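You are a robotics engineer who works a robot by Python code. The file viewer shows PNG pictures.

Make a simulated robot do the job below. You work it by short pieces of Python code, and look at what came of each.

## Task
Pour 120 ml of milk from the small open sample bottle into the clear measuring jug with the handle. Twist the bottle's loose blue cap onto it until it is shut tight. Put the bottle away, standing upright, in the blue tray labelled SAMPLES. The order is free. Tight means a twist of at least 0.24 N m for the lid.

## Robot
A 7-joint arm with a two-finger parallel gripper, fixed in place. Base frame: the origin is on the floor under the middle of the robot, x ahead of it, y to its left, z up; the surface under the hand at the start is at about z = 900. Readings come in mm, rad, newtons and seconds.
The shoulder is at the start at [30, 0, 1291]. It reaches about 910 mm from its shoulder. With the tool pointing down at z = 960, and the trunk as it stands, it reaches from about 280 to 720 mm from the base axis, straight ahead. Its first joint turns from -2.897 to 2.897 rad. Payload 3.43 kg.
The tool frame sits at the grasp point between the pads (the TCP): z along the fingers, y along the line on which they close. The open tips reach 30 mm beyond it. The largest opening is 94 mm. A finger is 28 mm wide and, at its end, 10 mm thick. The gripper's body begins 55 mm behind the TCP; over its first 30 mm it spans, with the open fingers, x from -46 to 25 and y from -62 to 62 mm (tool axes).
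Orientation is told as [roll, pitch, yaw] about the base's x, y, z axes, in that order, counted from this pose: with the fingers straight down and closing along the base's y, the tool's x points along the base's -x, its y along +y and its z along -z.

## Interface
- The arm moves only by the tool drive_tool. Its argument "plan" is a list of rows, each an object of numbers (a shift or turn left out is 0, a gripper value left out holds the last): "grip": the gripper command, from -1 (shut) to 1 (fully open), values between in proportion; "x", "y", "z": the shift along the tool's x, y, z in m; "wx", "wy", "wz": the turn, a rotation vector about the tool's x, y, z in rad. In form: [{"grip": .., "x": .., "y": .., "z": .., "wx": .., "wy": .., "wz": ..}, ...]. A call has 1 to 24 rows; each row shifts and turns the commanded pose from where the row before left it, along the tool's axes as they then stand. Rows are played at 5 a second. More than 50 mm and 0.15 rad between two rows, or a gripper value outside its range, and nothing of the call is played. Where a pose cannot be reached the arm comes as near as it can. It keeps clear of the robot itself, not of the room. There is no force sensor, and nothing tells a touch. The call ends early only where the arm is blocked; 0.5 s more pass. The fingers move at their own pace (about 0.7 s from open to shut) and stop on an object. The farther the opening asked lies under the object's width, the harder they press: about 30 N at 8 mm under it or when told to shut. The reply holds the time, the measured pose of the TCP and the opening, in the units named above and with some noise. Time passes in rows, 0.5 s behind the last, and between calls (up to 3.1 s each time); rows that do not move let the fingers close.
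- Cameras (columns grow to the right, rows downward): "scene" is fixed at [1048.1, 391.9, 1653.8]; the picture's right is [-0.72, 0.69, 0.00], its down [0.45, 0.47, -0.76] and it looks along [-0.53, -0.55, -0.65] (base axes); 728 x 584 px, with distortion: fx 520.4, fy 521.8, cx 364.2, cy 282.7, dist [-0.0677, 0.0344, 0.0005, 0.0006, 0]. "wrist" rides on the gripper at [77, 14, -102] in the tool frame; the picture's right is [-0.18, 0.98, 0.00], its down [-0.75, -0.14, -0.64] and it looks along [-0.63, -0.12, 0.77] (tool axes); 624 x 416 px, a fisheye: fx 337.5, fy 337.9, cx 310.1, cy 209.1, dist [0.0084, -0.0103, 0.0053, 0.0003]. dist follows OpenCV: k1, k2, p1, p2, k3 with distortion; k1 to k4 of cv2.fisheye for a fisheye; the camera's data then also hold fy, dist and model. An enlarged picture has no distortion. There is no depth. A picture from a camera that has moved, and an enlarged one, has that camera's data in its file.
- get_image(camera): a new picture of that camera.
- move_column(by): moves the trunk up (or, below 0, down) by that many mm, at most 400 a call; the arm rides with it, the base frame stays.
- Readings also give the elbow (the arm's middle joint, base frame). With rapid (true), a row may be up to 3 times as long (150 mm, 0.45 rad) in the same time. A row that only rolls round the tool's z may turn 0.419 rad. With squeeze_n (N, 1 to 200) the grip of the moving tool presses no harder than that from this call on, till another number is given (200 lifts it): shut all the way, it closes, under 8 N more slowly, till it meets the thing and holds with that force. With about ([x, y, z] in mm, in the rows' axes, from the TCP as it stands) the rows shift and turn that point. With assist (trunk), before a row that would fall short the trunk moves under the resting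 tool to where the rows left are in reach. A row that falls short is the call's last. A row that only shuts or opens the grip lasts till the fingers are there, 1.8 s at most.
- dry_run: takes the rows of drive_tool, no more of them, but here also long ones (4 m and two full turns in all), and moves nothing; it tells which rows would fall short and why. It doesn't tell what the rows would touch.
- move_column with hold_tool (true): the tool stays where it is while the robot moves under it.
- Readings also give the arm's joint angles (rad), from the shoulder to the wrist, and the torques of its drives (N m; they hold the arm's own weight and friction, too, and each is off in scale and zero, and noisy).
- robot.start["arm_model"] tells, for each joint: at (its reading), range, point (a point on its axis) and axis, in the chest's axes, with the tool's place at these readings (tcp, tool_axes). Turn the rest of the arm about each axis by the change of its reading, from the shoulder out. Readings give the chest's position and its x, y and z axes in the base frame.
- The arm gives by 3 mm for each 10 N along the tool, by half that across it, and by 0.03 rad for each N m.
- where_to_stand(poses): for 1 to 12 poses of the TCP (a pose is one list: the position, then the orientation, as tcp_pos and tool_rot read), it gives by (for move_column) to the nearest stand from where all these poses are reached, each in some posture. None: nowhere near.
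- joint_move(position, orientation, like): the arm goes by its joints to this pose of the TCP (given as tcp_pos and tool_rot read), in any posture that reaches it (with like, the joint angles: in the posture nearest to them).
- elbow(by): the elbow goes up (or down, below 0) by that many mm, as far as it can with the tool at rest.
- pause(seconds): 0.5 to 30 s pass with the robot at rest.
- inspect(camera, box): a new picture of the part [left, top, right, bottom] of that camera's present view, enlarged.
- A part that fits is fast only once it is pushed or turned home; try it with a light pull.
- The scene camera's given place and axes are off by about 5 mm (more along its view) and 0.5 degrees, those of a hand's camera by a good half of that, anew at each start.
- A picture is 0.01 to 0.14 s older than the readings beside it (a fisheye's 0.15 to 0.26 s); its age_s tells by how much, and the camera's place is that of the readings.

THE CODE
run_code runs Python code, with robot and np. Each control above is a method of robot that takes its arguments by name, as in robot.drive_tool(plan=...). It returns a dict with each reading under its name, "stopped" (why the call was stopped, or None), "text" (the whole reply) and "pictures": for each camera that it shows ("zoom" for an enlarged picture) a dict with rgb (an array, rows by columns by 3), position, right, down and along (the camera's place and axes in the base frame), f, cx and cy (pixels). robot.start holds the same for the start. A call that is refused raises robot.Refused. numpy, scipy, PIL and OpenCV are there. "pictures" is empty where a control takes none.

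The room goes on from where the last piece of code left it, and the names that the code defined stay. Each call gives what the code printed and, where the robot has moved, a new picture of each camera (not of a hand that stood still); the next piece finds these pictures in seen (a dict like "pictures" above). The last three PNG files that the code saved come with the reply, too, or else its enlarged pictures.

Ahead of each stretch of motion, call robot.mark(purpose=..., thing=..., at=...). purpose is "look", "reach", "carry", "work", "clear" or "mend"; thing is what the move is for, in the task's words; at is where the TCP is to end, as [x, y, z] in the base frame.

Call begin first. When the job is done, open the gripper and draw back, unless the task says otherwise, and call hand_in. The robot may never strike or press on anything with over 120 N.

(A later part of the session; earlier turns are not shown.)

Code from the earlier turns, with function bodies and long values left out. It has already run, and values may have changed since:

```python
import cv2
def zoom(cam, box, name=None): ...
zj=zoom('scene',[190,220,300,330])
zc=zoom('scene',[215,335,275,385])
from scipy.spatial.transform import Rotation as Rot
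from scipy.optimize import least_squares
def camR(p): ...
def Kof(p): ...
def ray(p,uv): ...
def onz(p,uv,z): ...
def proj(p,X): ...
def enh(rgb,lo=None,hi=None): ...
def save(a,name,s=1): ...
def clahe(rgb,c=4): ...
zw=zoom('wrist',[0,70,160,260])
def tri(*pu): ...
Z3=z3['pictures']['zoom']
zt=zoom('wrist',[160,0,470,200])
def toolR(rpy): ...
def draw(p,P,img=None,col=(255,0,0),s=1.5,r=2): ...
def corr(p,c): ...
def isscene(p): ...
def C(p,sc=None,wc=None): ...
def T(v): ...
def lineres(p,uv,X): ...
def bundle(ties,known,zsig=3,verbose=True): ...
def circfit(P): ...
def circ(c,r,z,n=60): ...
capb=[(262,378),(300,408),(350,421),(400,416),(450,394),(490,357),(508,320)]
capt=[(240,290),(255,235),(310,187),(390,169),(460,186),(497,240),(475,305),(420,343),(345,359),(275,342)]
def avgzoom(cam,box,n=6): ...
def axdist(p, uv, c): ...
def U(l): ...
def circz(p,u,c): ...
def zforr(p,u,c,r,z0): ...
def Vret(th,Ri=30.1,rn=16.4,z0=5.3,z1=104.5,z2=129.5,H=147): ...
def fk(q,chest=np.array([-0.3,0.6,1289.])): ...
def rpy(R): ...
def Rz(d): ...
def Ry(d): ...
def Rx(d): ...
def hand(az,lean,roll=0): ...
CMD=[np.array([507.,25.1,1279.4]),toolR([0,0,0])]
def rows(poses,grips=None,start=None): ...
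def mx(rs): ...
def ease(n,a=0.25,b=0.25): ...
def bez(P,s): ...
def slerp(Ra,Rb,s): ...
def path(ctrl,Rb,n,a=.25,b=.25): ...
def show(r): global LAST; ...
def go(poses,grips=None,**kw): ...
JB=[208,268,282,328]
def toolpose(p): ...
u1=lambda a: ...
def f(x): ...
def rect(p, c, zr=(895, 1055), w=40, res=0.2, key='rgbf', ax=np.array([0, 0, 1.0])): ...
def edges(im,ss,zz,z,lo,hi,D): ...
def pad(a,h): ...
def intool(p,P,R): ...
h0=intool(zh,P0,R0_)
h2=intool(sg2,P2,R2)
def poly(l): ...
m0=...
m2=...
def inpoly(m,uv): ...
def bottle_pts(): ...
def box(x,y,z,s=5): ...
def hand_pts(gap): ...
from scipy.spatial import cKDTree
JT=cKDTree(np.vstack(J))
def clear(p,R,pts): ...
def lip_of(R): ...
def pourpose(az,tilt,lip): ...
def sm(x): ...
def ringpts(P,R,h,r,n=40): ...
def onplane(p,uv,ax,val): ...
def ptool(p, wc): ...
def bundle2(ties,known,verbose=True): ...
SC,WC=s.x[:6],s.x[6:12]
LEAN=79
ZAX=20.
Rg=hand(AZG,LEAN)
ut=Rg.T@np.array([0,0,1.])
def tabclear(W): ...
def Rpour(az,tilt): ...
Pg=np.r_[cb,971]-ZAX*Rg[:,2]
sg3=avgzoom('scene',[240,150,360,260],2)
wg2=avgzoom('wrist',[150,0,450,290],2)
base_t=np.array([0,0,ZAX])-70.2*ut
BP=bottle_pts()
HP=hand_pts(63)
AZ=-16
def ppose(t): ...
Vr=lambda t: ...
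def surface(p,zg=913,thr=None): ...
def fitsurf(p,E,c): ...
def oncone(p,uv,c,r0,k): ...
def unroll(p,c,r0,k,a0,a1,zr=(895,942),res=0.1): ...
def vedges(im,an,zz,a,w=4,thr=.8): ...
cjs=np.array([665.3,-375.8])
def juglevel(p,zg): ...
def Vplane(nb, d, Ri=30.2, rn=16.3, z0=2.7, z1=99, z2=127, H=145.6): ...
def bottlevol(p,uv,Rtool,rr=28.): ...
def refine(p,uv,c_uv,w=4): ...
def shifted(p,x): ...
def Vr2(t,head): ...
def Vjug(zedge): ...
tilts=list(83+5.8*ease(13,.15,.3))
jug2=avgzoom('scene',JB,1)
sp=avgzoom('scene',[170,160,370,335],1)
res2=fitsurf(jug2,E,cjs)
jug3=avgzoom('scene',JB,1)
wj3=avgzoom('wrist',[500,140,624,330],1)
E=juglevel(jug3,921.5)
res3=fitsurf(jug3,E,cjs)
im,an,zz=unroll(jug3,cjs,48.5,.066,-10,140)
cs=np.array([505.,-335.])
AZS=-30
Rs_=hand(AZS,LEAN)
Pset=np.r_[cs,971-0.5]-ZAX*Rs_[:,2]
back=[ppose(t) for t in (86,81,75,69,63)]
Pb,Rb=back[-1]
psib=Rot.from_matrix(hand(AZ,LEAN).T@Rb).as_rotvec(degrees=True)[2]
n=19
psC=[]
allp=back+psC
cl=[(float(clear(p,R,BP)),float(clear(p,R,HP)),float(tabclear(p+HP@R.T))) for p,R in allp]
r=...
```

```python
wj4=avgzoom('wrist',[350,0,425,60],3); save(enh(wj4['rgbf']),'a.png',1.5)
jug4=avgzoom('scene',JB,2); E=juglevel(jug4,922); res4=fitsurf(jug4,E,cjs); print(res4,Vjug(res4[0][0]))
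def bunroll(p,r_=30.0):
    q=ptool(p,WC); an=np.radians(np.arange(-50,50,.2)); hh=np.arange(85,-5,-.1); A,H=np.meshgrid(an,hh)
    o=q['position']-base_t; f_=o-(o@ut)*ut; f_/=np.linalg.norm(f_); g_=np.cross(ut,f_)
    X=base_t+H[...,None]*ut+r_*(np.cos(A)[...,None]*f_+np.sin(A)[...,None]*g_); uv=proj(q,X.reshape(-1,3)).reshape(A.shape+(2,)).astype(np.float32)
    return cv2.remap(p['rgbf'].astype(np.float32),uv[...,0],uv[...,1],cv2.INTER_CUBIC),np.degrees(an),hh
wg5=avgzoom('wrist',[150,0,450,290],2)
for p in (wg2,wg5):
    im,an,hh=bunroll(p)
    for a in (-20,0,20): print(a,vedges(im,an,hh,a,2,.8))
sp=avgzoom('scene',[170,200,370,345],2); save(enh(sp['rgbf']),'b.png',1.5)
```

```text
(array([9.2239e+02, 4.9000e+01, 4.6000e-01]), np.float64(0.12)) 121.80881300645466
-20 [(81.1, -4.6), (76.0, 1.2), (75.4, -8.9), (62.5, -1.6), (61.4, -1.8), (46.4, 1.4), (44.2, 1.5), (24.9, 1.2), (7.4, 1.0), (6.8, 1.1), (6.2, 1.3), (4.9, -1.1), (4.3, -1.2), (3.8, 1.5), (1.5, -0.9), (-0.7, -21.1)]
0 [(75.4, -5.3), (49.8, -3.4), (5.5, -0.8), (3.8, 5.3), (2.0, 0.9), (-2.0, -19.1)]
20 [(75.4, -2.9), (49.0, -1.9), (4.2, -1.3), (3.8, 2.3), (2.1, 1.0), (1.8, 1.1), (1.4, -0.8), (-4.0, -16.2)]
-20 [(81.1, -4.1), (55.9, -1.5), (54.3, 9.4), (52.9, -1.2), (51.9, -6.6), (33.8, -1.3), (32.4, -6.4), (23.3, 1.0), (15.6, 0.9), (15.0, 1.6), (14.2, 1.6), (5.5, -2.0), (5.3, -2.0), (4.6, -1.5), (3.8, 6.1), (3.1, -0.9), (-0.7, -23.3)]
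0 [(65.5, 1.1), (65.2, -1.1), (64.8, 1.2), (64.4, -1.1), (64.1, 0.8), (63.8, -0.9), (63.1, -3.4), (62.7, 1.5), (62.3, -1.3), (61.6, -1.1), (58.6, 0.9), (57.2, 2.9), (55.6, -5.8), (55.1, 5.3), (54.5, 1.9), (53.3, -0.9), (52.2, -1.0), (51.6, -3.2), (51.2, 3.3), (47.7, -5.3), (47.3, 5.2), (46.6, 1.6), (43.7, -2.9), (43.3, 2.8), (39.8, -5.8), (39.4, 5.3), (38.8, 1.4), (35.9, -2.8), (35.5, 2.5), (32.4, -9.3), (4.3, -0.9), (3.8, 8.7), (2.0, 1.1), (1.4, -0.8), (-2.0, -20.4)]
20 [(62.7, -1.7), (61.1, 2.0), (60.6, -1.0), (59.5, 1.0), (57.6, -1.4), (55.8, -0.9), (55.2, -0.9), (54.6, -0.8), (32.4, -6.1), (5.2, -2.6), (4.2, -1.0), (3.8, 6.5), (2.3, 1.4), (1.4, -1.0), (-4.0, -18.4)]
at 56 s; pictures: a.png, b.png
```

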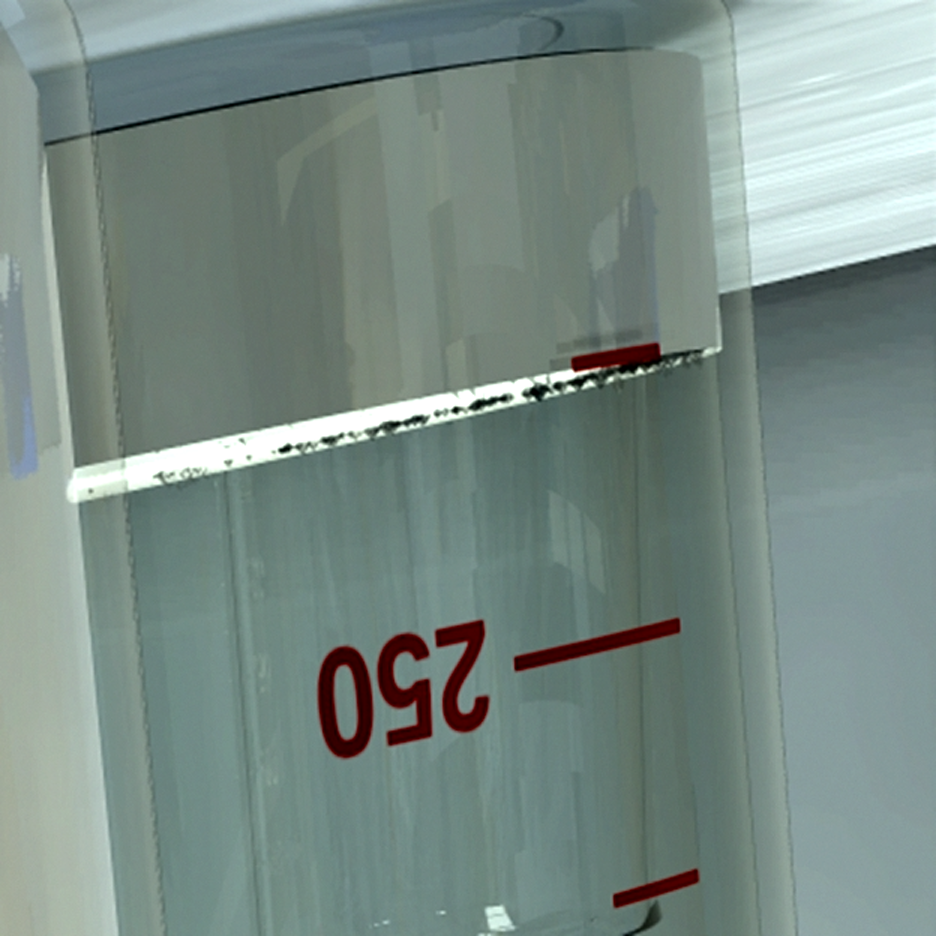

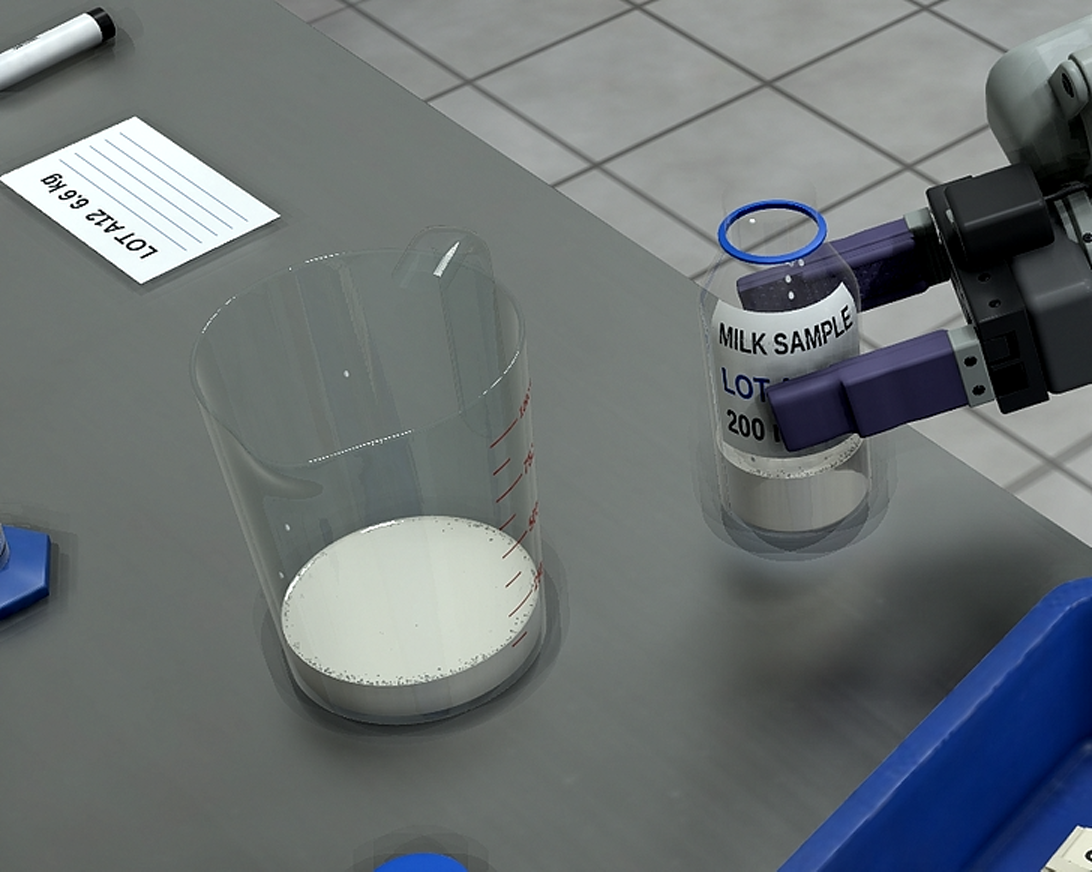

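```python
spx=zoom('scene',[170,160,370,335])
h3=intool(spx,*ppose(88.8)); h4=intool(spx,*ppose(68)); h5=intool(sg3,Pg,Rg)
m3=poly([(475,75),(485,130),(520,175),(550,192),(595,182),(625,240),(640,252),(697,215),(672,150),(682,100),(655,45),(630,5),(590,-15),(545,0),(500,40)])
m4=poly([(458,35),(465,80),(500,125),(535,147),(575,137),(585,160),(610,195),(640,190),(680,160),(660,100),(662,60),(635,5),(590,-30),(500,-10)])
m5=poly([(620,230),(635,200),(700,172),(780,157),(815,165),(840,200),(865,300),(865,340),(810,350),(805,390),(740,398),(660,385),(640,320)])
g=np.stack(np.meshgrid(np.arange(-140,-27,3.),np.arange(-130,60,3.),np.arange(-220,-40,3.)),-1).reshape(-1,3)
ok=np.ones(len(g),bool)
for h,m in ((h0,m0),(h2,m2),(h3,m3+40),(h4,m4+40),(h5,m5)):
    ok&=inpoly(m,proj(h,g)+(40 if m is not m0 and m is not m2 and m is not m5 else 0))
HB=g[ok]; print(len(HB),HB.min(0),HB.max(0))
for z in range(-178,-80,9): 
    k=HB[abs(HB[:,2]-z)<2]
    if len(k): print(z,k.min(0)[:2],k.max(0)[:2], 'y range at x<-70:',(k[k[:,0]<-70][:,1].min(),k[k[:,0]<-70][:,1].max()) if (k[:,0]<-70).any() else None)
zc2=avgzoom('scene',[215,335,275,385],2)
print('cap',circfit(onz(C(zc),capb,901)),[(z,circfit(onz(C(zc),capt,z))) for z in (915,916,917)])
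print('tray',[tri((C(Z3),a),(C(zt),U([b])))[0] for n_,a,b in [('c1',(215,50),(66,425)),('c2',(42,237),(295,753)),('c3',(525,500),(835,550)),('c4',(663,245),(760,65))]])
print('spout', tri((C(zj),U([(355,462)])),(C(zw),(503,533))))
```

```text
7886 [ -95.  -70. -157.] [-29.  20. -88.]
-151 [-80. -61.] [-29.   2.] y range at x<-70: (np.float64(-46.0), np.float64(-22.0))
-142 [-95. -64.] [-29.  17.] y range at x<-70: (np.float64(-55.0), np.float64(14.0))
-133 [-95. -67.] [-29.  20.] y range at x<-70: (np.float64(-52.0), np.float64(14.0))
-124 [-95. -70.] [-29.  14.] y range at x<-70: (np.float64(-52.0), np.float64(14.0))
-115 [-89. -70.] [-29.  -1.] y range at x<-70: (np.float64(-49.0), np.float64(-1.0))
-106 [-83. -67.] [-29. -10.] y range at x<-70: (np.float64(-49.0), np.float64(-19.0))
-97 [-74. -64.] [-29. -16.] y range at x<-70: (np.float64(-46.0), np.float64(-28.0))
-88 [-59. -61.] [-38. -40.] y range at x<-70: None
cap (array([ 748.4, -250.4]), np.float64(20.91), np.float64(0.13)) [(915, (array([ 747.9, -250.8]), np.float64(20.81), np.float64(0.15))), (916, (array([ 748.3, -249.9]), np.float64(20.78), np.float64(0.15))), (917, (array([ 748.7, -249.1]), np.float64(20.75), np.float64(0.15)))]
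tray [array([ 509.7, -161.4,  969.9]), array([ 711.8, -109. ,  975.7]), array([639.4, 206.2, 971.1]), array([437.9, 159. , 971. ])]
spout (array([ 721.8, -334.7, 1046.6]), [1.4, 1.4])
at 56 s; pictures: 131_zoom.png, 132_zoom.png, 133_zoom.png
```

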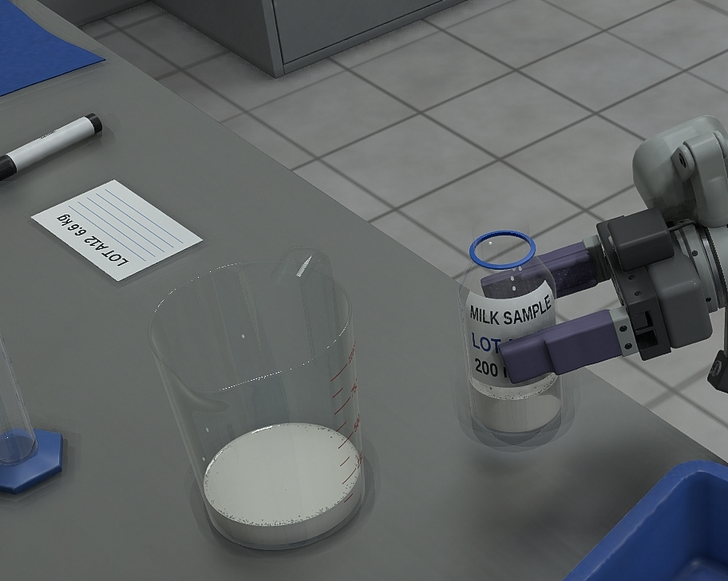

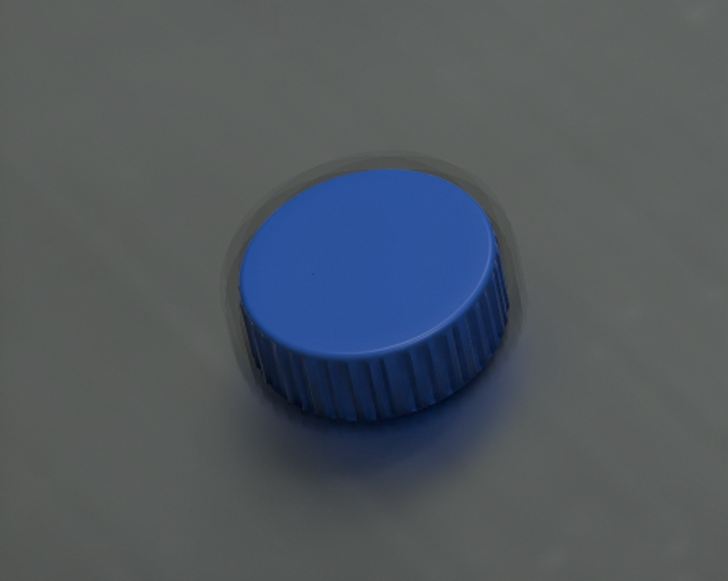

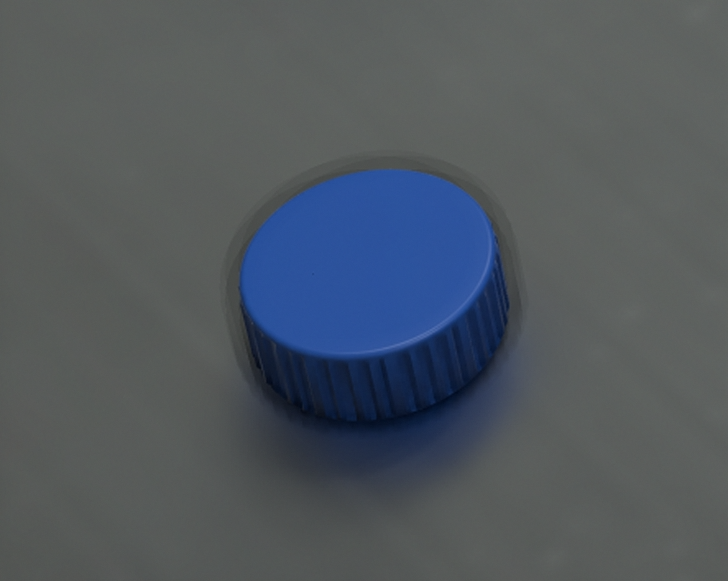

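```python
def hand_pts(gap):
    h=gap/2; L=[]
    for sg in (1,-1):
        for b in (box((-14,14),(h,h+10),(5,30)),box((-14,14),(h-3,h+15),(-58,5))): L.append(b*[1,sg,1])
    L+=[box((-25,25),(-45,45),(-105,-55)),box((-46,-20),(-20,20),(-100,-55)),box((-35,35),(-35,35),(-240,-100),8),box((65,106),(-3,32),(-130,-90)),HB[::3]]
    return np.vstack(L)
TC=np.array([[509,-163],[713,-110],[641,208],[436,160]],float)
tray=[np.r_[a+(b-a)*s_,z] for a,b in zip(TC,np.roll(TC,-1,0)) for s_ in np.linspace(0,1,60) for z in (930,955,976)]
tray+=[[x,y,1010] for x in np.linspace(570,655,12) for y in np.linspace(-48,162,30) if abs((x-633)+0.225*(y+5))<24]
TT=cKDTree(np.array(tray,float))
SB=cKDTree(Pset+BP@Rs_.T)
cc=np.array([748.4,-250.2]); HPk=hand_pts(62)
def cappose(az,lean,roll,xoff=5.):
    R=hand(az,lean,roll); e=Rz(az)@Ry(-lean)@np.array([1.,0,0])   # outward-up edge direction
    low=30*R[:,2]-14*e      # lowest tip corner from the TCP
    mid=30*R[:,2]-xoff*e    # tip point under the cap's centre
    return np.r_[cc-mid[:2],902.5-low[2]],R
sh=np.array([29.4,0.3,1290.7])
for roll in (0,180):
  for az in (-15,-25,-35,-45):
    for lean in (20,23,26):
        p,R=cappose(az,lean,roll); W=p+HPk@R.T; wr_=p-205*R[:,2]
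        print(roll,az,lean,'reach',round(np.linalg.norm(wr_-sh)),'jug',JT.query(W)[0].min().round(),'tray',TT.query(W)[0].min().round(),'bottle',SB.query(W)[0].min().round())
```

```text
0 -15 20 reach 705 jug 18.0 tray 50.0 bottle 126.0
0 -15 23 reach 695 jug 18.0 tray 47.0 bottle 123.0
0 -15 26 reach 685 jug 18.0 tray 43.0 bottle 120.0
0 -25 20 reach 705 jug 18.0 tray 34.0 bottle 150.0
0 -25 23 reach 695 jug 21.0 tray 30.0 bottle 147.0
0 -25 26 reach 685 jug 22.0 tray 26.0 bottle 143.0
0 -35 20 reach 708 jug 21.0 tray 22.0 bottle 156.0
0 -35 23 reach 698 jug 24.0 tray 17.0 bottle 153.0
0 -35 26 reach 689 jug 25.0 tray 12.0 bottle 150.0
0 -45 20 reach 713 jug 24.0 tray 14.0 bottle 163.0
0 -45 23 reach 704 jug 28.0 tray 8.0 bottle 162.0
0 -45 26 reach 695 jug 31.0 tray 3.0 bottle 160.0
180 -15 20 reach 705 jug 39.0 tray 53.0 bottle 130.0
180 -15 23 reach 695 jug 39.0 tray 49.0 bottle 126.0
180 -15 26 reach 685 jug 39.0 tray 45.0 bottle 122.0
180 -25 20 reach 705 jug 44.0 tray 47.0 bottle 148.0
180 -25 23 reach 695 jug 44.0 tray 42.0 bottle 145.0
180 -25 26 reach 685 jug 45.0 tray 37.0 bottle 142.0
180 -35 20 reach 708 jug 48.0 tray 43.0 bottle 156.0
180 -35 23 reach 698 jug 49.0 tray 37.0 bottle 153.0
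180 -35 26 reach 689 jug 50.0 tray 30.0 bottle 150.0
180 -45 20 reach 713 jug 43.0 tray 40.0 bottle 163.0
180 -45 23 reach 704 jug 44.0 tray 33.0 bottle 162.0
180 -45 26 reach 695 jug 45.0 tray 26.0 bottle 160.0
at 56 s; pictures: none, as the robot has not moved
```

```python
robot.mark(purpose='carry',thing='sample bottle',at=Pset.round(0).tolist())
ps=path([Pset+[0,0,-0.3]],Rs_,3,.3,.6)
r=go(ps+[ps[-1],ps[-1]],[None]*4+[1])
wg6=avgzoom('wrist',[150,0,450,290],2); sb1=avgzoom('scene',[280,215,360,300],3)
save(enh(wg6['rgbf']),'a.png'); save(enh(sb1['rgbf']),'b.png')
AZC=-36; LC=24
Pc,Rc=cappose(AZC,LC,-180); Pcp=Pc+[0,0,22]-30*Rc[:,2]
Ps=CMD[0].copy(); zb_=Rs_[:,2]
n=34; psD=[]
for i,s_ in enumerate(ease(n,.2,.25)):
    t=(i+1)/n
    psD.append((bez([Ps,Ps-130*zb_+[0,0,10],[400,-220,1190],[640,-185,1200],Pcp+[0,0,60]-50*Rc[:,2],Pcp],s_),hand(AZS+(AZC-AZS)*sm(t),LEAN+(LC-LEAN)*sm((t-.15)/.65),-180*np.interp(t,np.linspace(.17,.93,41),np.r_[0,ease(40,.2,.2)]))))
print(mx(rows(psD)))
HPo=hand_pts(94)
for p,R in psD+[(Pc,Rc)]:
    W=p+HPo@R.T; print(p.round(),'bottle',SB.query(W)[0].min().round(),'jug',JT.query(W)[0].min().round(),'tray',TT.query(W)[0].min().round(),'table',tabclear(W))
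print(robot.dry_run(plan=rows(psD[1::2]+[(Pc,Rc)]))['text'])
```

```text
t 58.0 stopped None tcp [ 489.7 -325.3  974.3] err [ 1.7 -0.1  0.3] roterr [-0.0012  0.0062  0.001 ] gap 94.3
  q [0.686, 1.295, 0.016, 1.953, -0.154, -1.477, -0.035] tau [0.71, -20.92, -0.44, -3.46, -0.11, -1.52, 0.0] elbow [310.8, -229.2, 1351.2] chest z 1290.5
(np.float64(21.6), np.float64(0.163))
[ 486. -324.  975.] bottle 15.0 jug 92.0 tray 89.0 table 26.0
[ 482. -322.  976.] bottle 15.0 jug 97.0 tray 89.0 table 30.6
[ 475. -317.  979.] bottle 15.0 jug 105.0 tray 89.0 table 37.9
[ 466. -311.  984.] bottle 17.0 jug 116.0 tray 88.0 table 47.4
[ 456. -304.  992.] bottle 21.0 jug 127.0 tray 87.0 table 58.3
[ 447. -295. 1003.] bottle 27.0 jug 139.0 tray 85.0 table 70.1
[ 439. -286. 1018.] bottle 36.0 jug 150.0 tray 84.0 table 84.2
[ 435. -276. 1034.] bottle 44.0 jug 158.0 tray 84.0 table 99.8
[ 434. -267. 1050.] bottle 50.0 jug 164.0 tray 86.0 table 115.9
[ 438. -258. 1067.] bottle 54.0 jug 169.0 tray 87.0 table 129.3
[ 445. -250. 1082.] bottle 57.0 jug 168.0 tray 87.0 table 137.5
[ 456. -243. 1096.] bottle 64.0 jug 165.0 tray 89.0 table 144.8
[ 469. -237. 1109.] bottle 75.0 jug 160.0 tray 92.0 table 151.7
[ 485. -231. 1119.] bottle 87.0 jug 154.0 tray 95.0 table 158.2
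[ 503. -226. 1128.] bottle 100.0 jug 147.0 tray 99.0 table 163.9
[ 522. -222. 1134.] bottle 109.0 jug 140.0 tray 104.0 table 168.8
[ 543. -219. 1137.] bottle 111.0 jug 133.0 tray 109.0 table 172.5
[ 564. -217. 1138.] bottle 114.0 jug 127.0 tray 109.0 table 174.9
[ 585. -215. 1136.] bottle 116.0 jug 120.0 tray 109.0 table 174.9
[ 606. -215. 1132.] bottle 118.0 jug 115.0 tray 110.0 table 171.3
[ 627. -215. 1125.] bottle 121.0 jug 105.0 tray 110.0 table 166.2
[ 646. -216. 1116.] bottle 125.0 jug 91.0 tray 111.0 table 159.3
[ 664. -218. 1104.] bottle 128.0 jug 77.0 tray 112.0 table 150.5
[ 680. -221. 1090.] bottle 134.0 jug 63.0 tray 116.0 table 139.9
[ 694. -223. 1075.] bottle 140.0 jug 52.0 tray 121.0 table 127.5
[ 706. -227. 1058.] bottle 143.0 jug 44.0 tray 112.0 table 113.8
[ 715. -230. 1042.] bottle 145.0 jug 38.0 tray 103.0 table 100.7
[ 721. -232. 1027.] bottle 147.0 jug 34.0 tray 96.0 table 88.6
[ 726. -234. 1014.] bottle 148.0 jug 33.0 tray 89.0 table 78.0
[ 729. -236. 1004.] bottle 149.0 jug 33.0 tray 84.0 table 68.8
[ 730. -237.  996.] bottle 149.0 jug 33.0 tray 80.0 table 61.4
[ 732. -238.  990.] bottle 148.0 jug 33.0 tray 75.0 table 55.6
[ 732. -238.  986.] bottle 148.0 jug 34.0 tray 72.0 table 52.1
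[ 732. -239.  985.] bottle 148.0 jug 34.0 tray 71.0 table 50.9
[ 742. -246.  936.] bottle 150.0 jug 35.0 tray 34.0 table 1.5
every row is in reach
at 58 s; pictures: scene, wrist, a.png, b.png
```

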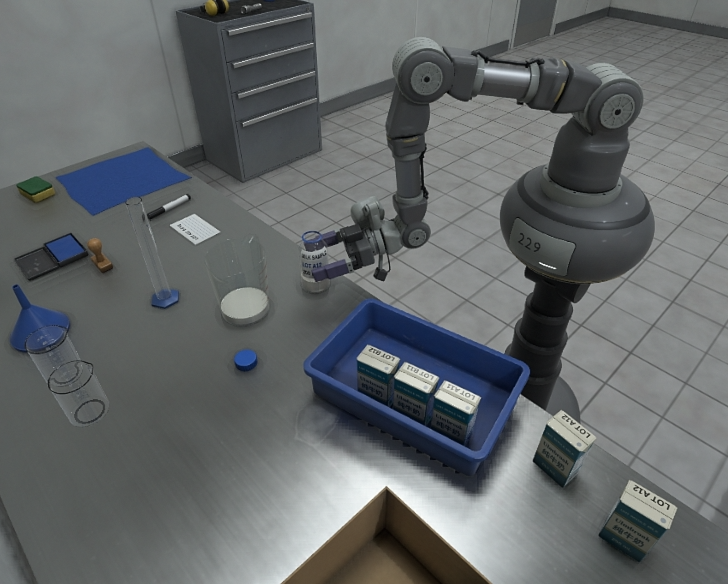

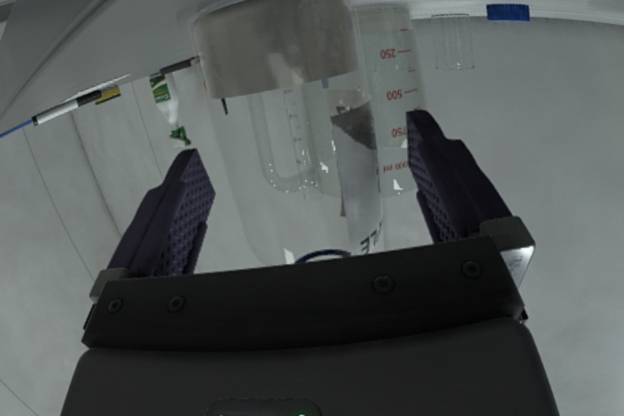

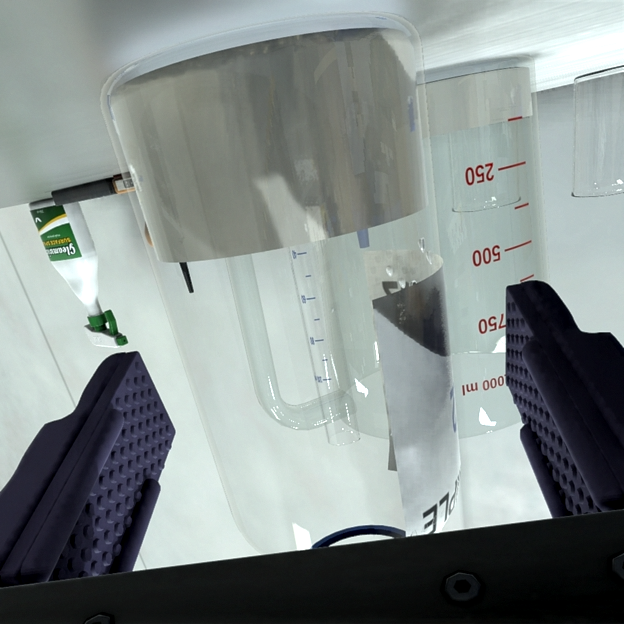

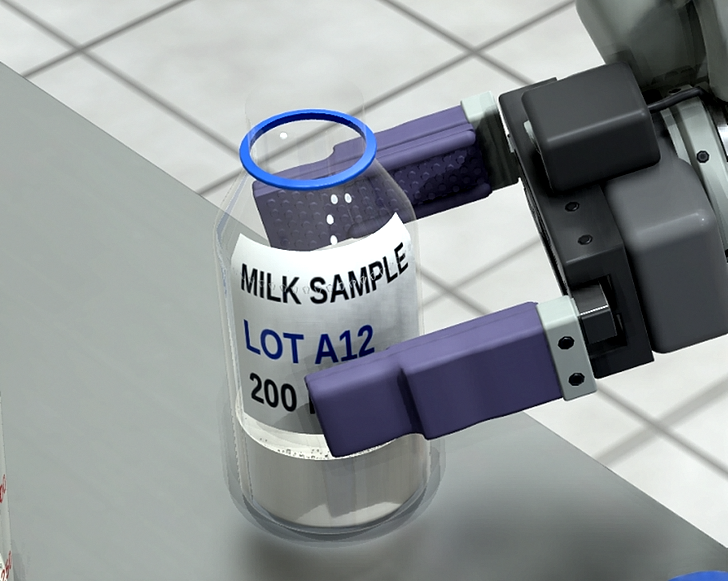

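```python
wcap=avgzoom('wrist',[478,0,540,36],3)
im,ss,zz,D=rect(wcap,cc,zr=(890,925),w=32,res=.1); save(enh(im),'a.png',1.5)
n=24; psD=[]
for i,s_ in enumerate(ease(n,.2,.25)):
    t=(i+1)/n
    psD.append((bez([Ps,Ps-130*zb_+[0,0,10],[400,-220,1190],[640,-185,1200],Pcp+[0,0,60]-50*Rc[:,2],Pcp],s_),hand(AZS+(AZC-AZS)*sm(t),LEAN+(LC-LEAN)*sm((t-.15)/.65),-180*np.interp(t,np.linspace(.17,.93,41),np.r_[0,ease(40,.2,.2)]))))
print(mx(rows(psD)))
G=lambda mm:mm/94*2-1
robot.mark(purpose='reach',thing='blue cap',at=Pc.round(0).tolist())
r=go(psD,[None]*11+[G(64)]*13,rapid=True)
wc1=avgzoom('wrist',[200,40,420,230],3); save(enh(wc1['rgbf']),'b.png',1.5)
sc1=avgzoom('scene',[190,270,330,390],2); save(enh(sc1['rgbf']),'c.png',1.5)
```

```text
(np.float64(30.5), np.float64(0.23))
t 63.4 stopped None tcp [ 731.9 -237.8  986. ] err [-0.5  0.7  1. ] roterr [-0.0021  0.0002  0.0009] gap 64.1
  q [0.351, 1.361, 0.162, 0.812, -0.489, 0.614, -2.512] tau [1.08, -27.52, 0.46, -9.59, -0.18, -0.68, -0.02] elbow [373.8, -120.4, 1331.2] chest z 1290.4
at 63 s; pictures: scene, wrist, a.png, b.png, c.png
```

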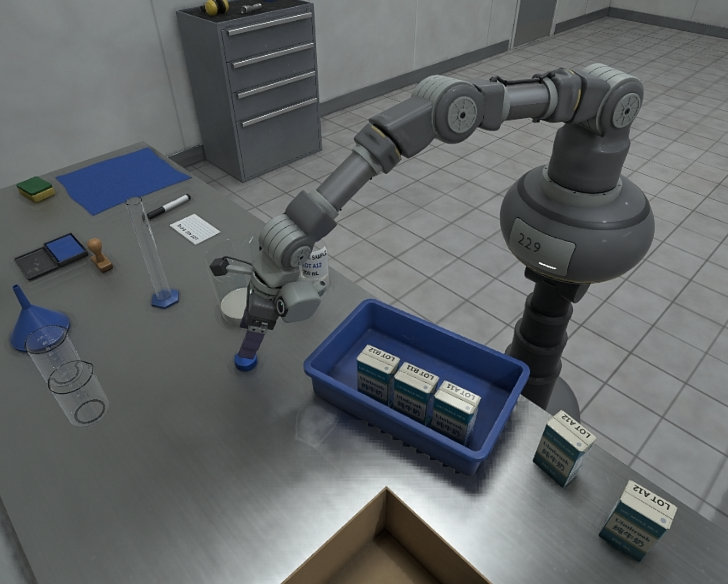

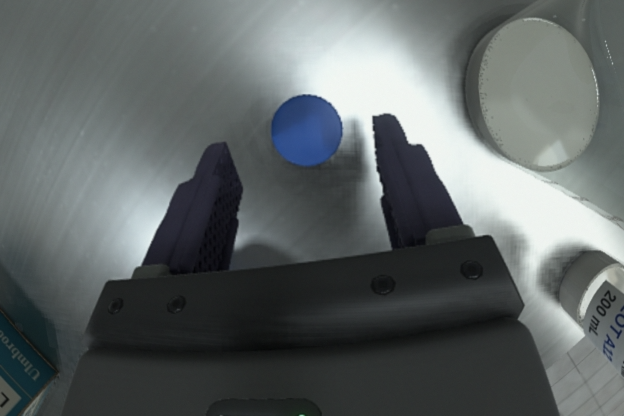

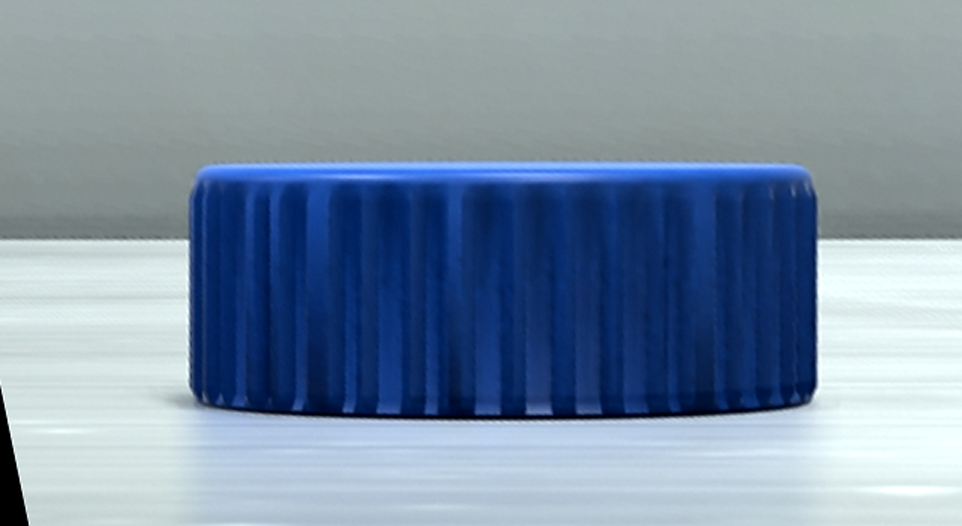

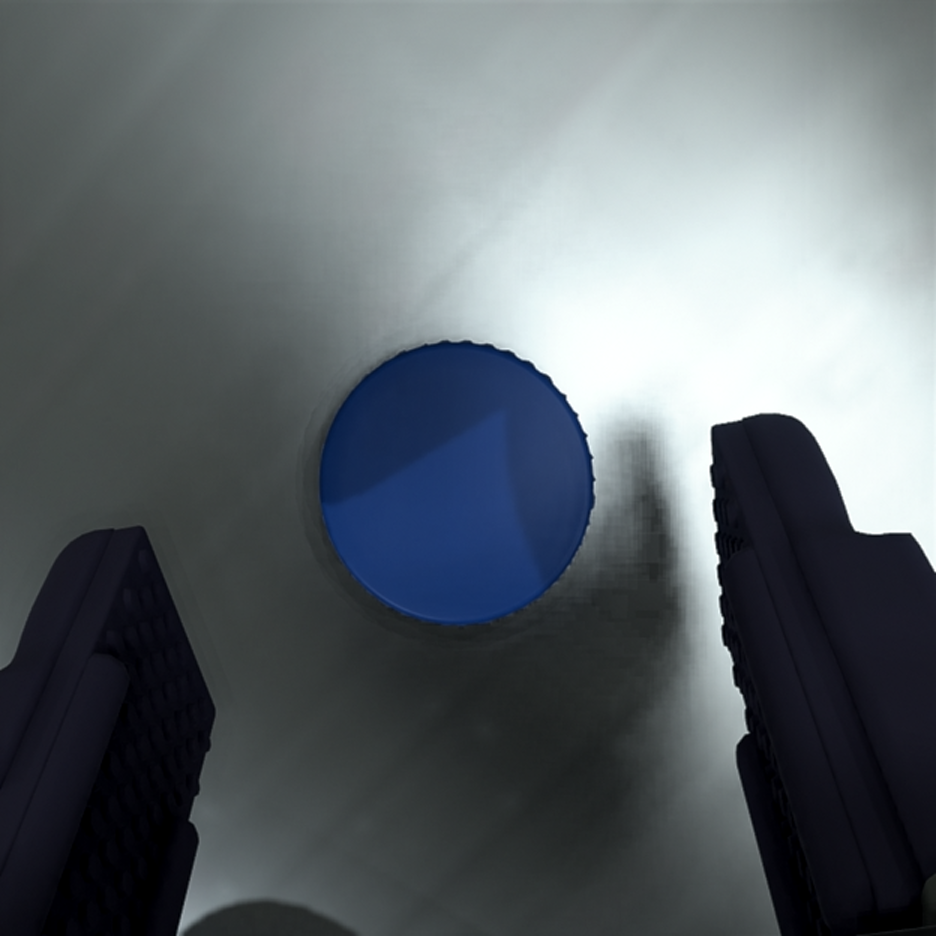

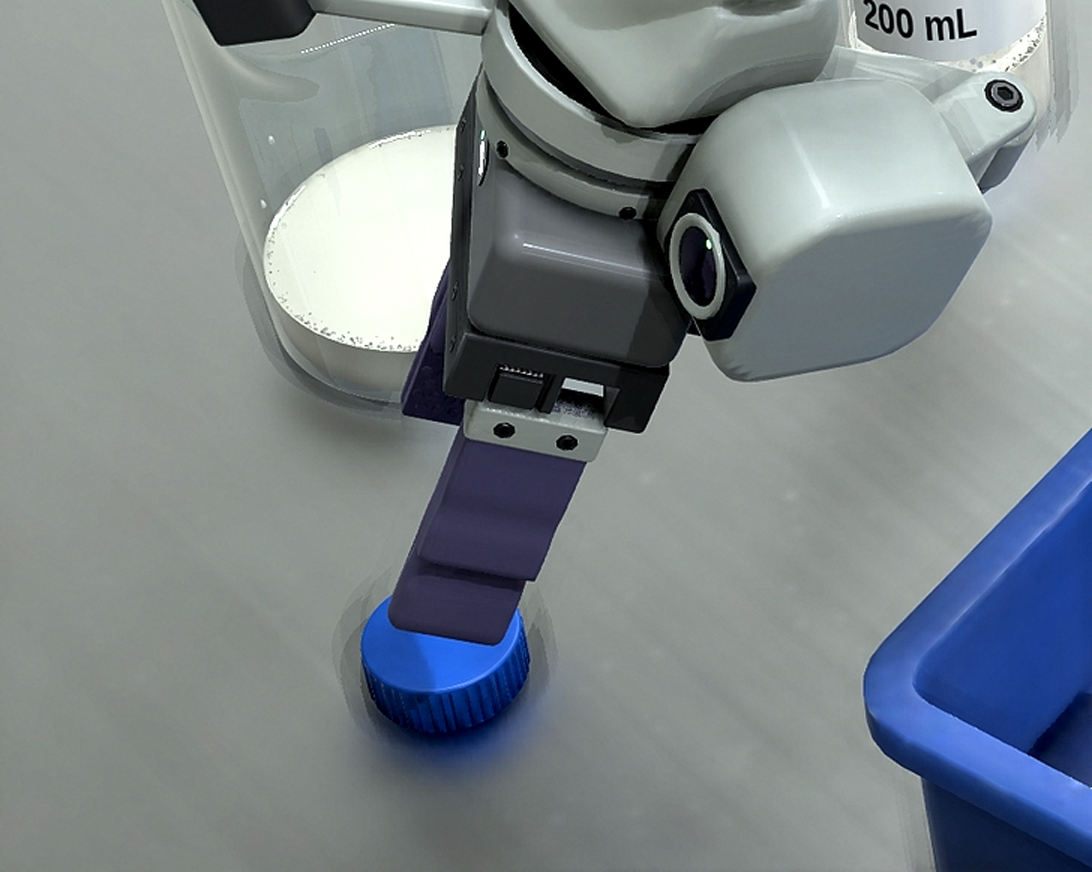

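```python
def bluemask(p):
    a=p['rgbf']; m=((a[...,2]-a[...,0])/(a.sum(2)+15)>0.19)&(a[...,1]>a[...,0]*1.12)
    m=cv2.morphologyEx(m.astype(np.uint8),cv2.MORPH_CLOSE,np.ones((3,3),np.uint8)); return m
def bigcontour(m):
    cs_,_=cv2.findContours(m,cv2.RETR_EXTERNAL,cv2.CHAIN_APPROX_NONE); return max(cs_,key=cv2.contourArea)[:,0,:].astype(float)
def sil_cyl(q,uv,c,r,z0,z1):
    A=onz(q,uv,z0)[:,:2]-c; B=onz(q,uv,z1)[:,:2]-c; d=B-A; t=np.clip(-(A*d).sum(1)/(d*d).sum(1),0,1)
    return np.linalg.norm(A+t[:,None]*d,axis=1)-r
ct=bigcontour(bluemask(wc1)); q=C(wc1)
s=least_squares(lambda x:sil_cyl(q,ct,x[:2],x[2],900.5,915.3),[748,-250,20.8],loss='soft_l1',f_scale=.3); print(s.x,np.std(s.fun))
Pw,Rw=toolpose(wc1); print('pic pose - cmd',Pw-CMD[0],Rot.from_matrix(Rw@CMD[1].T).as_rotvec())
# the same, in the frame of the commanded pose
def pcmd(p,P=None,R=None):
    P=CMD[0] if P is None else P; R=CMD[1] if R is None else R
    q=ptool(p,WC); Rc_=camR(q)@R.T; q['right'],q['down'],q['along']=Rc_; q['position']=P+R@q['position']; return q
q=pcmd(wc1)
s=least_squares(lambda x:sil_cyl(q,ct,x[:2],x[2],900.5,915.3),[748,-250,20.8],loss='soft_l1',f_scale=.3); print(s.x,np.std(s.fun))
img=draw(C(sc1),CMD[0]+np.array([[x,sg*y,30] for x in(-14,14) for y in (32,42) for sg in(-1,1)])@CMD[1].T); save(enh(img),'a.png')
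```

```text
[ 750.59932243 -249.44121092   20.34571712] 0.09808876304448558
pic pose - cmd [0.53534883 1.07434869 0.6696456 ] [-0.00132006  0.00094195 -0.00072596]
[ 750.12397071 -250.47056005   20.27647721] 0.09747175516189745
at 63 s; pictures: a.png
```

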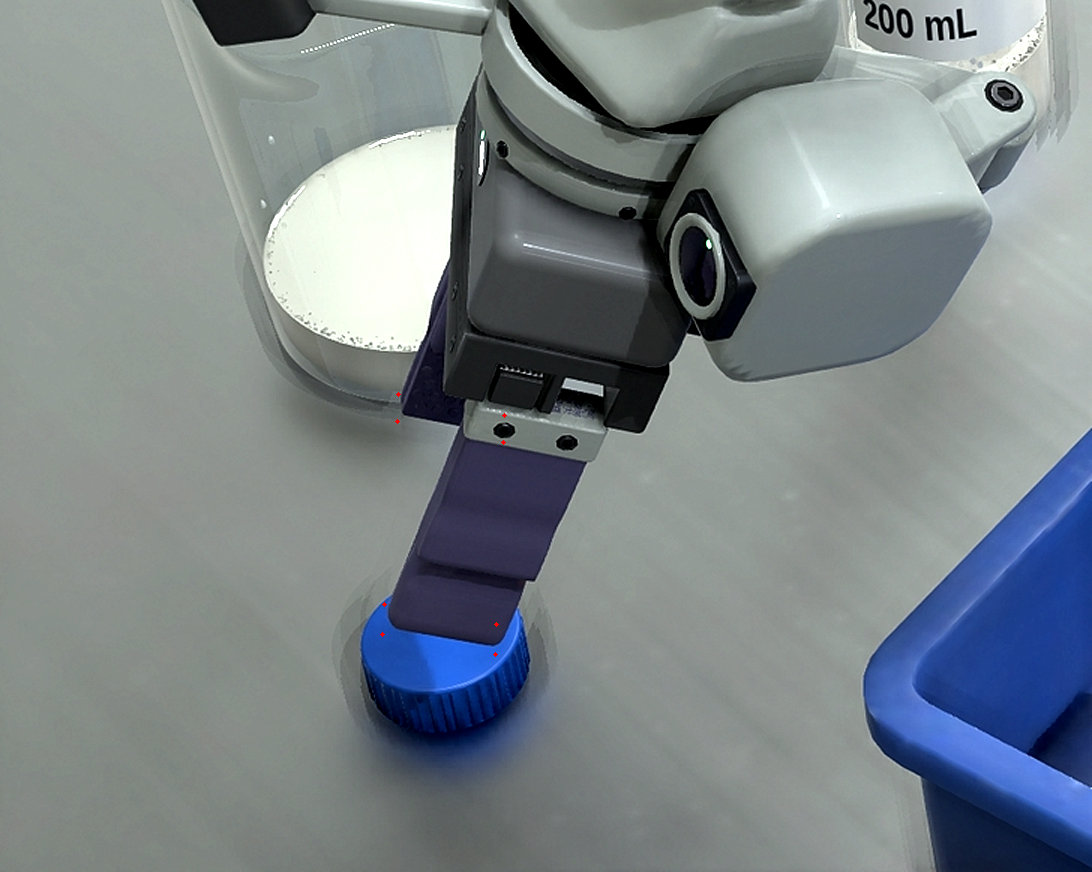

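```python
cc=np.array([749.8,-250.3])
Pc,Rc=cappose(AZC,LC,-180,5.5); Pc=Pc+[0,0,-1.0]
print(Pc,robot.dry_run(plan=rows([(Pc,Rc)]))['text'])
robot.mark(purpose='reach',thing='blue cap',at=Pc.round(0).tolist())
ps=path([Pc+[0,0,20],Pc],Rc,6,.25,.55)
r=go(ps+[ps[-1],ps[-1]],[None]*7+[-1])
wc2=avgzoom('wrist',[230,80,400,250],3); save(enh(wc2['rgbf']),'b.png',1.5)
sc2=avgzoom('scene',[205,320,285,390],2); save(enh(sc2['rgbf']),'c.png',1.5)
```

```text
[ 743.99320021 -246.081113    934.60067673] every row is in reach
t 65.8 stopped None tcp [ 744.8 -247.3  935.4] err [ 0.8 -1.2  0.8] roterr [-0.0036  0.0012  0.0001] gap 40.6
  q [0.342, 1.583, 0.201, 0.489, -0.475, 0.705, -2.592] tau [0.76, -28.15, 0.13, -9.82, -0.22, -0.72, 0.03] elbow [376.5, -114.4, 1252.0] chest z 1290.4
at 66 s; pictures: scene, wrist, b.png, c.png
```

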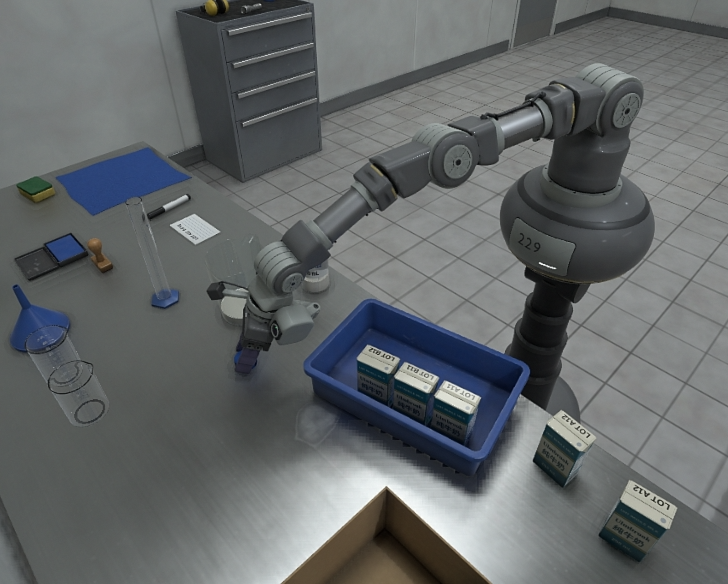

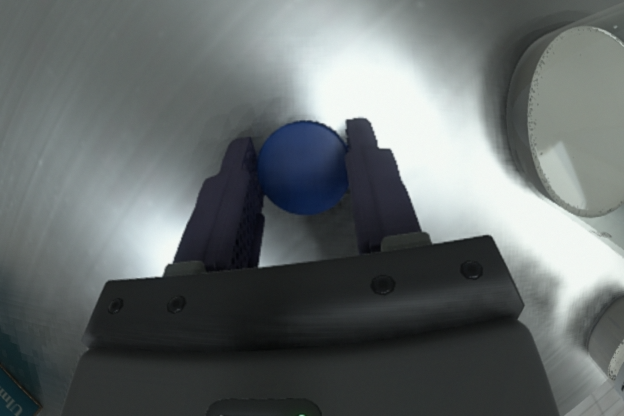

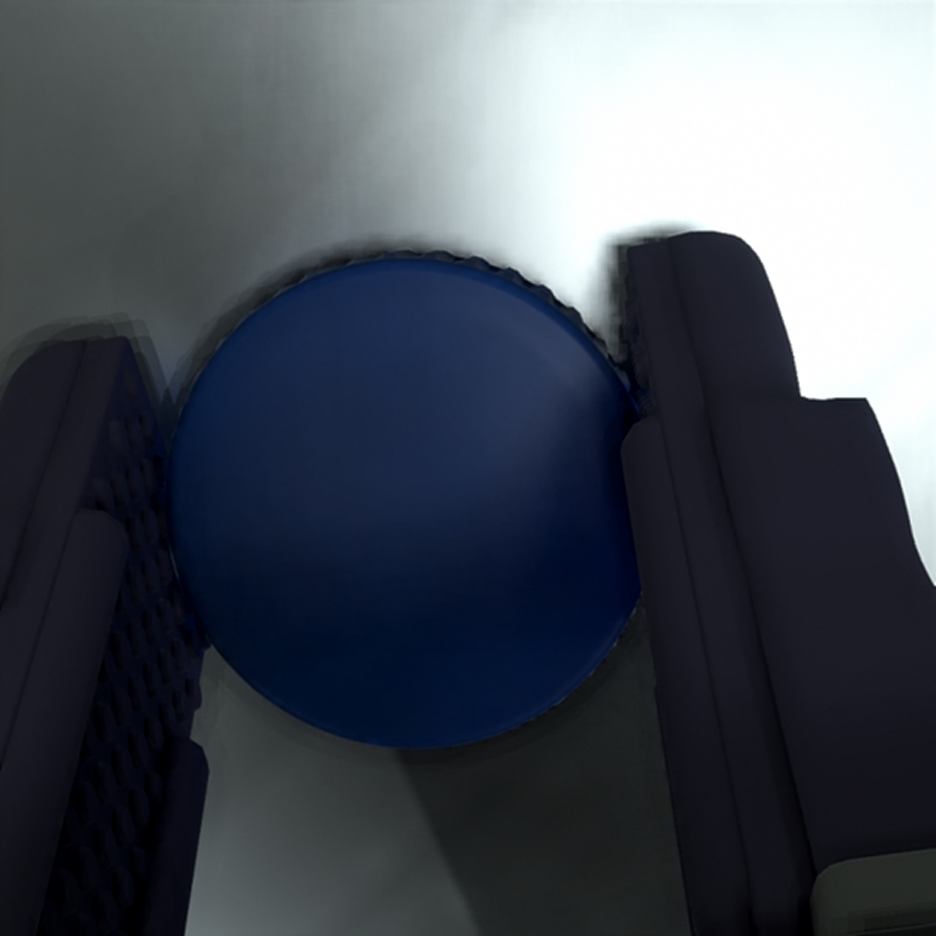

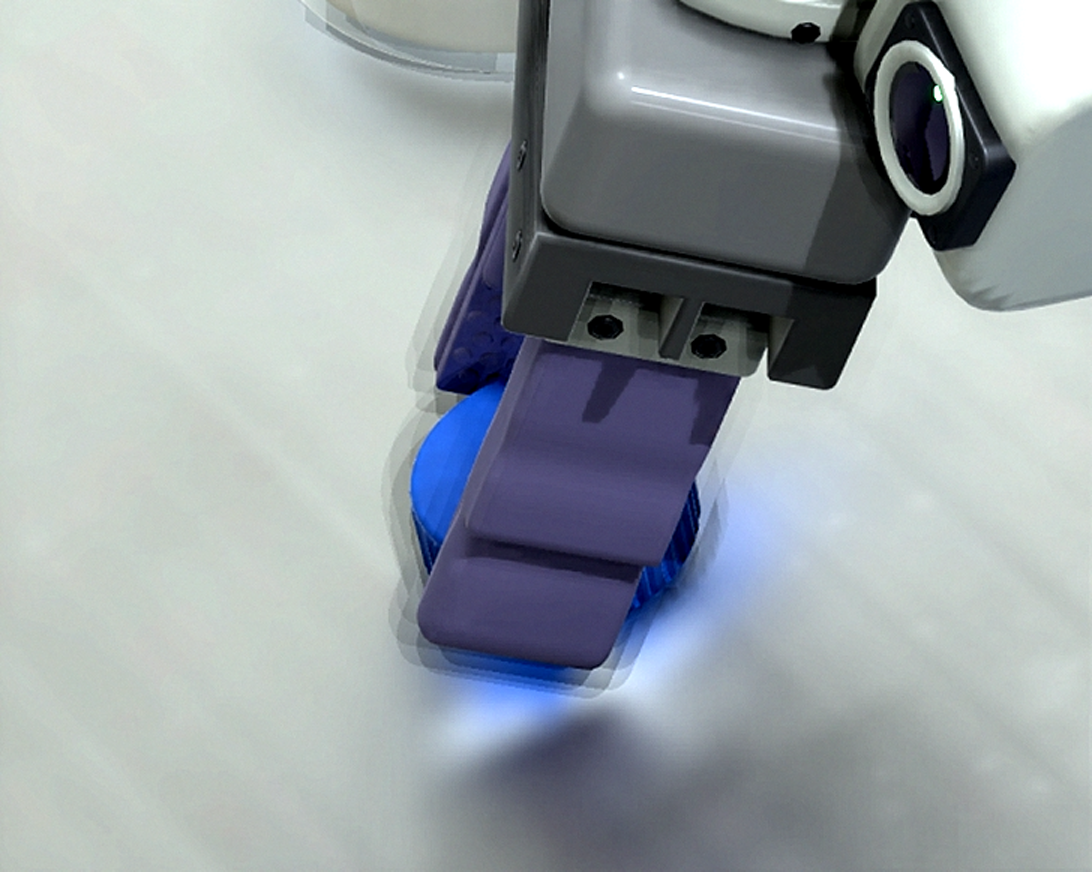

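```python
ct=bigcontour(bluemask(wc2)); q=ptool(wc2,WC)
capu=Rc.T@[0,0,1.]; capb_t=Rc.T@(np.r_[cc,900]-(Pc+[0,0,.8]))
print('cap bottom centre in tool',capb_t,capu)
# bottle from the scene: ring outline
cr=bigcontour(bluemask(sb1)); 
s=least_squares(lambda x:sil_cyl(C(sb1),cr,x[:2],x[2],1028.4,1030.4),[505,-335,21.2],loss='soft_l1',f_scale=.3); print('ring',s.x,np.std(s.fun))
cs2=np.array([506.,-335.2])
AZB=-49; Rb_=hand(AZB,LC,-180)
def over(zb,c=None): return np.r_[cs2 if c is None else c,zb]-Rb_@capb_t
Ps=CMD[0].copy(); Pe=over(1061)
n=18; psE=[(bez([Ps,Ps+[-10,8,150],[640,-215,1190],Pe+[20,25,70],Pe],s_),hand(AZC+(AZB-AZC)*sm((i+1)/n),LC,-180)) for i,s_ in enumerate(ease(n,.3,.35))]
HPc=np.vstack([hand_pts(41),capb_t+circ((0,0),21,0,20)@Rc,capb_t+circ((0,0),21,16,20)@Rc])
cl=[]
for p,R in psE:
    W=p+HPc@R.T; cl.append((float(SB.query(W)[0].min().round()),float(JT.query(W)[0].min().round()),float(TT.query(W)[0].min().round())))
print(mx(rows(psE)),cl)
Pv=np.r_[cs2,1065.]
dr=robot.dry_run(plan=rows(psE+[(over(1035),Rb_),(Pv,hand(AZB,0,-180))]))['text']; print(dr)
if np.min(cl)>10 and dr.startswith('every row'):
    robot.mark(purpose='carry',thing='blue cap onto the bottle',at=over(1036).round(0).tolist())
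    r=go(psE)
    wc3=avgzoom('wrist',[200,40,420,260],3); save(enh(wc3['rgbf']),'b.png',1.5)
    sc3=avgzoom('scene',[275,190,365,280],3); save(enh(sc3['rgbf']),'c.png',1.5)
```

```text
cap bottom centre in tool [-7.84168920e+00 -2.65006526e-14  3.52595201e+01] [ 4.06736643e-01 -4.98108728e-17 -9.13545458e-01]
ring [ 503.47093299 -336.35897572   20.02749042] 0.29395875999427495
(np.float64(39.6), np.float64(0.019)) [(154.0, 50.0, 37.0), (156.0, 49.0, 46.0), (158.0, 48.0, 63.0), (159.0, 50.0, 88.0), (161.0, 49.0, 110.0), (157.0, 44.0, 121.0), (149.0, 50.0, 136.0), (133.0, 62.0, 151.0), (115.0, 72.0, 164.0), (96.0, 79.0, 172.0), (80.0, 83.0, 177.0), (65.0, 85.0, 179.0), (52.0, 85.0, 178.0), (41.0, 85.0, 176.0), (31.0, 83.0, 174.0), (22.0, 81.0, 172.0), (17.0, 79.0, 171.0), (15.0, 79.0, 171.0)]
every row is in reach
t 70.0 stopped None tcp [ 502.3 -330.2 1097.2] err [ 1.  -0.4  0.8] roterr [-0.0025  0.0027 -0.001 ] gap 40.6
  q [0.565, 0.73, -0.003, 1.794, -0.497, 0.246, -2.393] tau [0.76, -20.61, -0.81, -7.62, -0.14, -0.71, 0.06] elbow [258.9, -145.1, 1536.0] chest z 1289.2
at 70 s; pictures: scene, wrist, b.png, c.png
```

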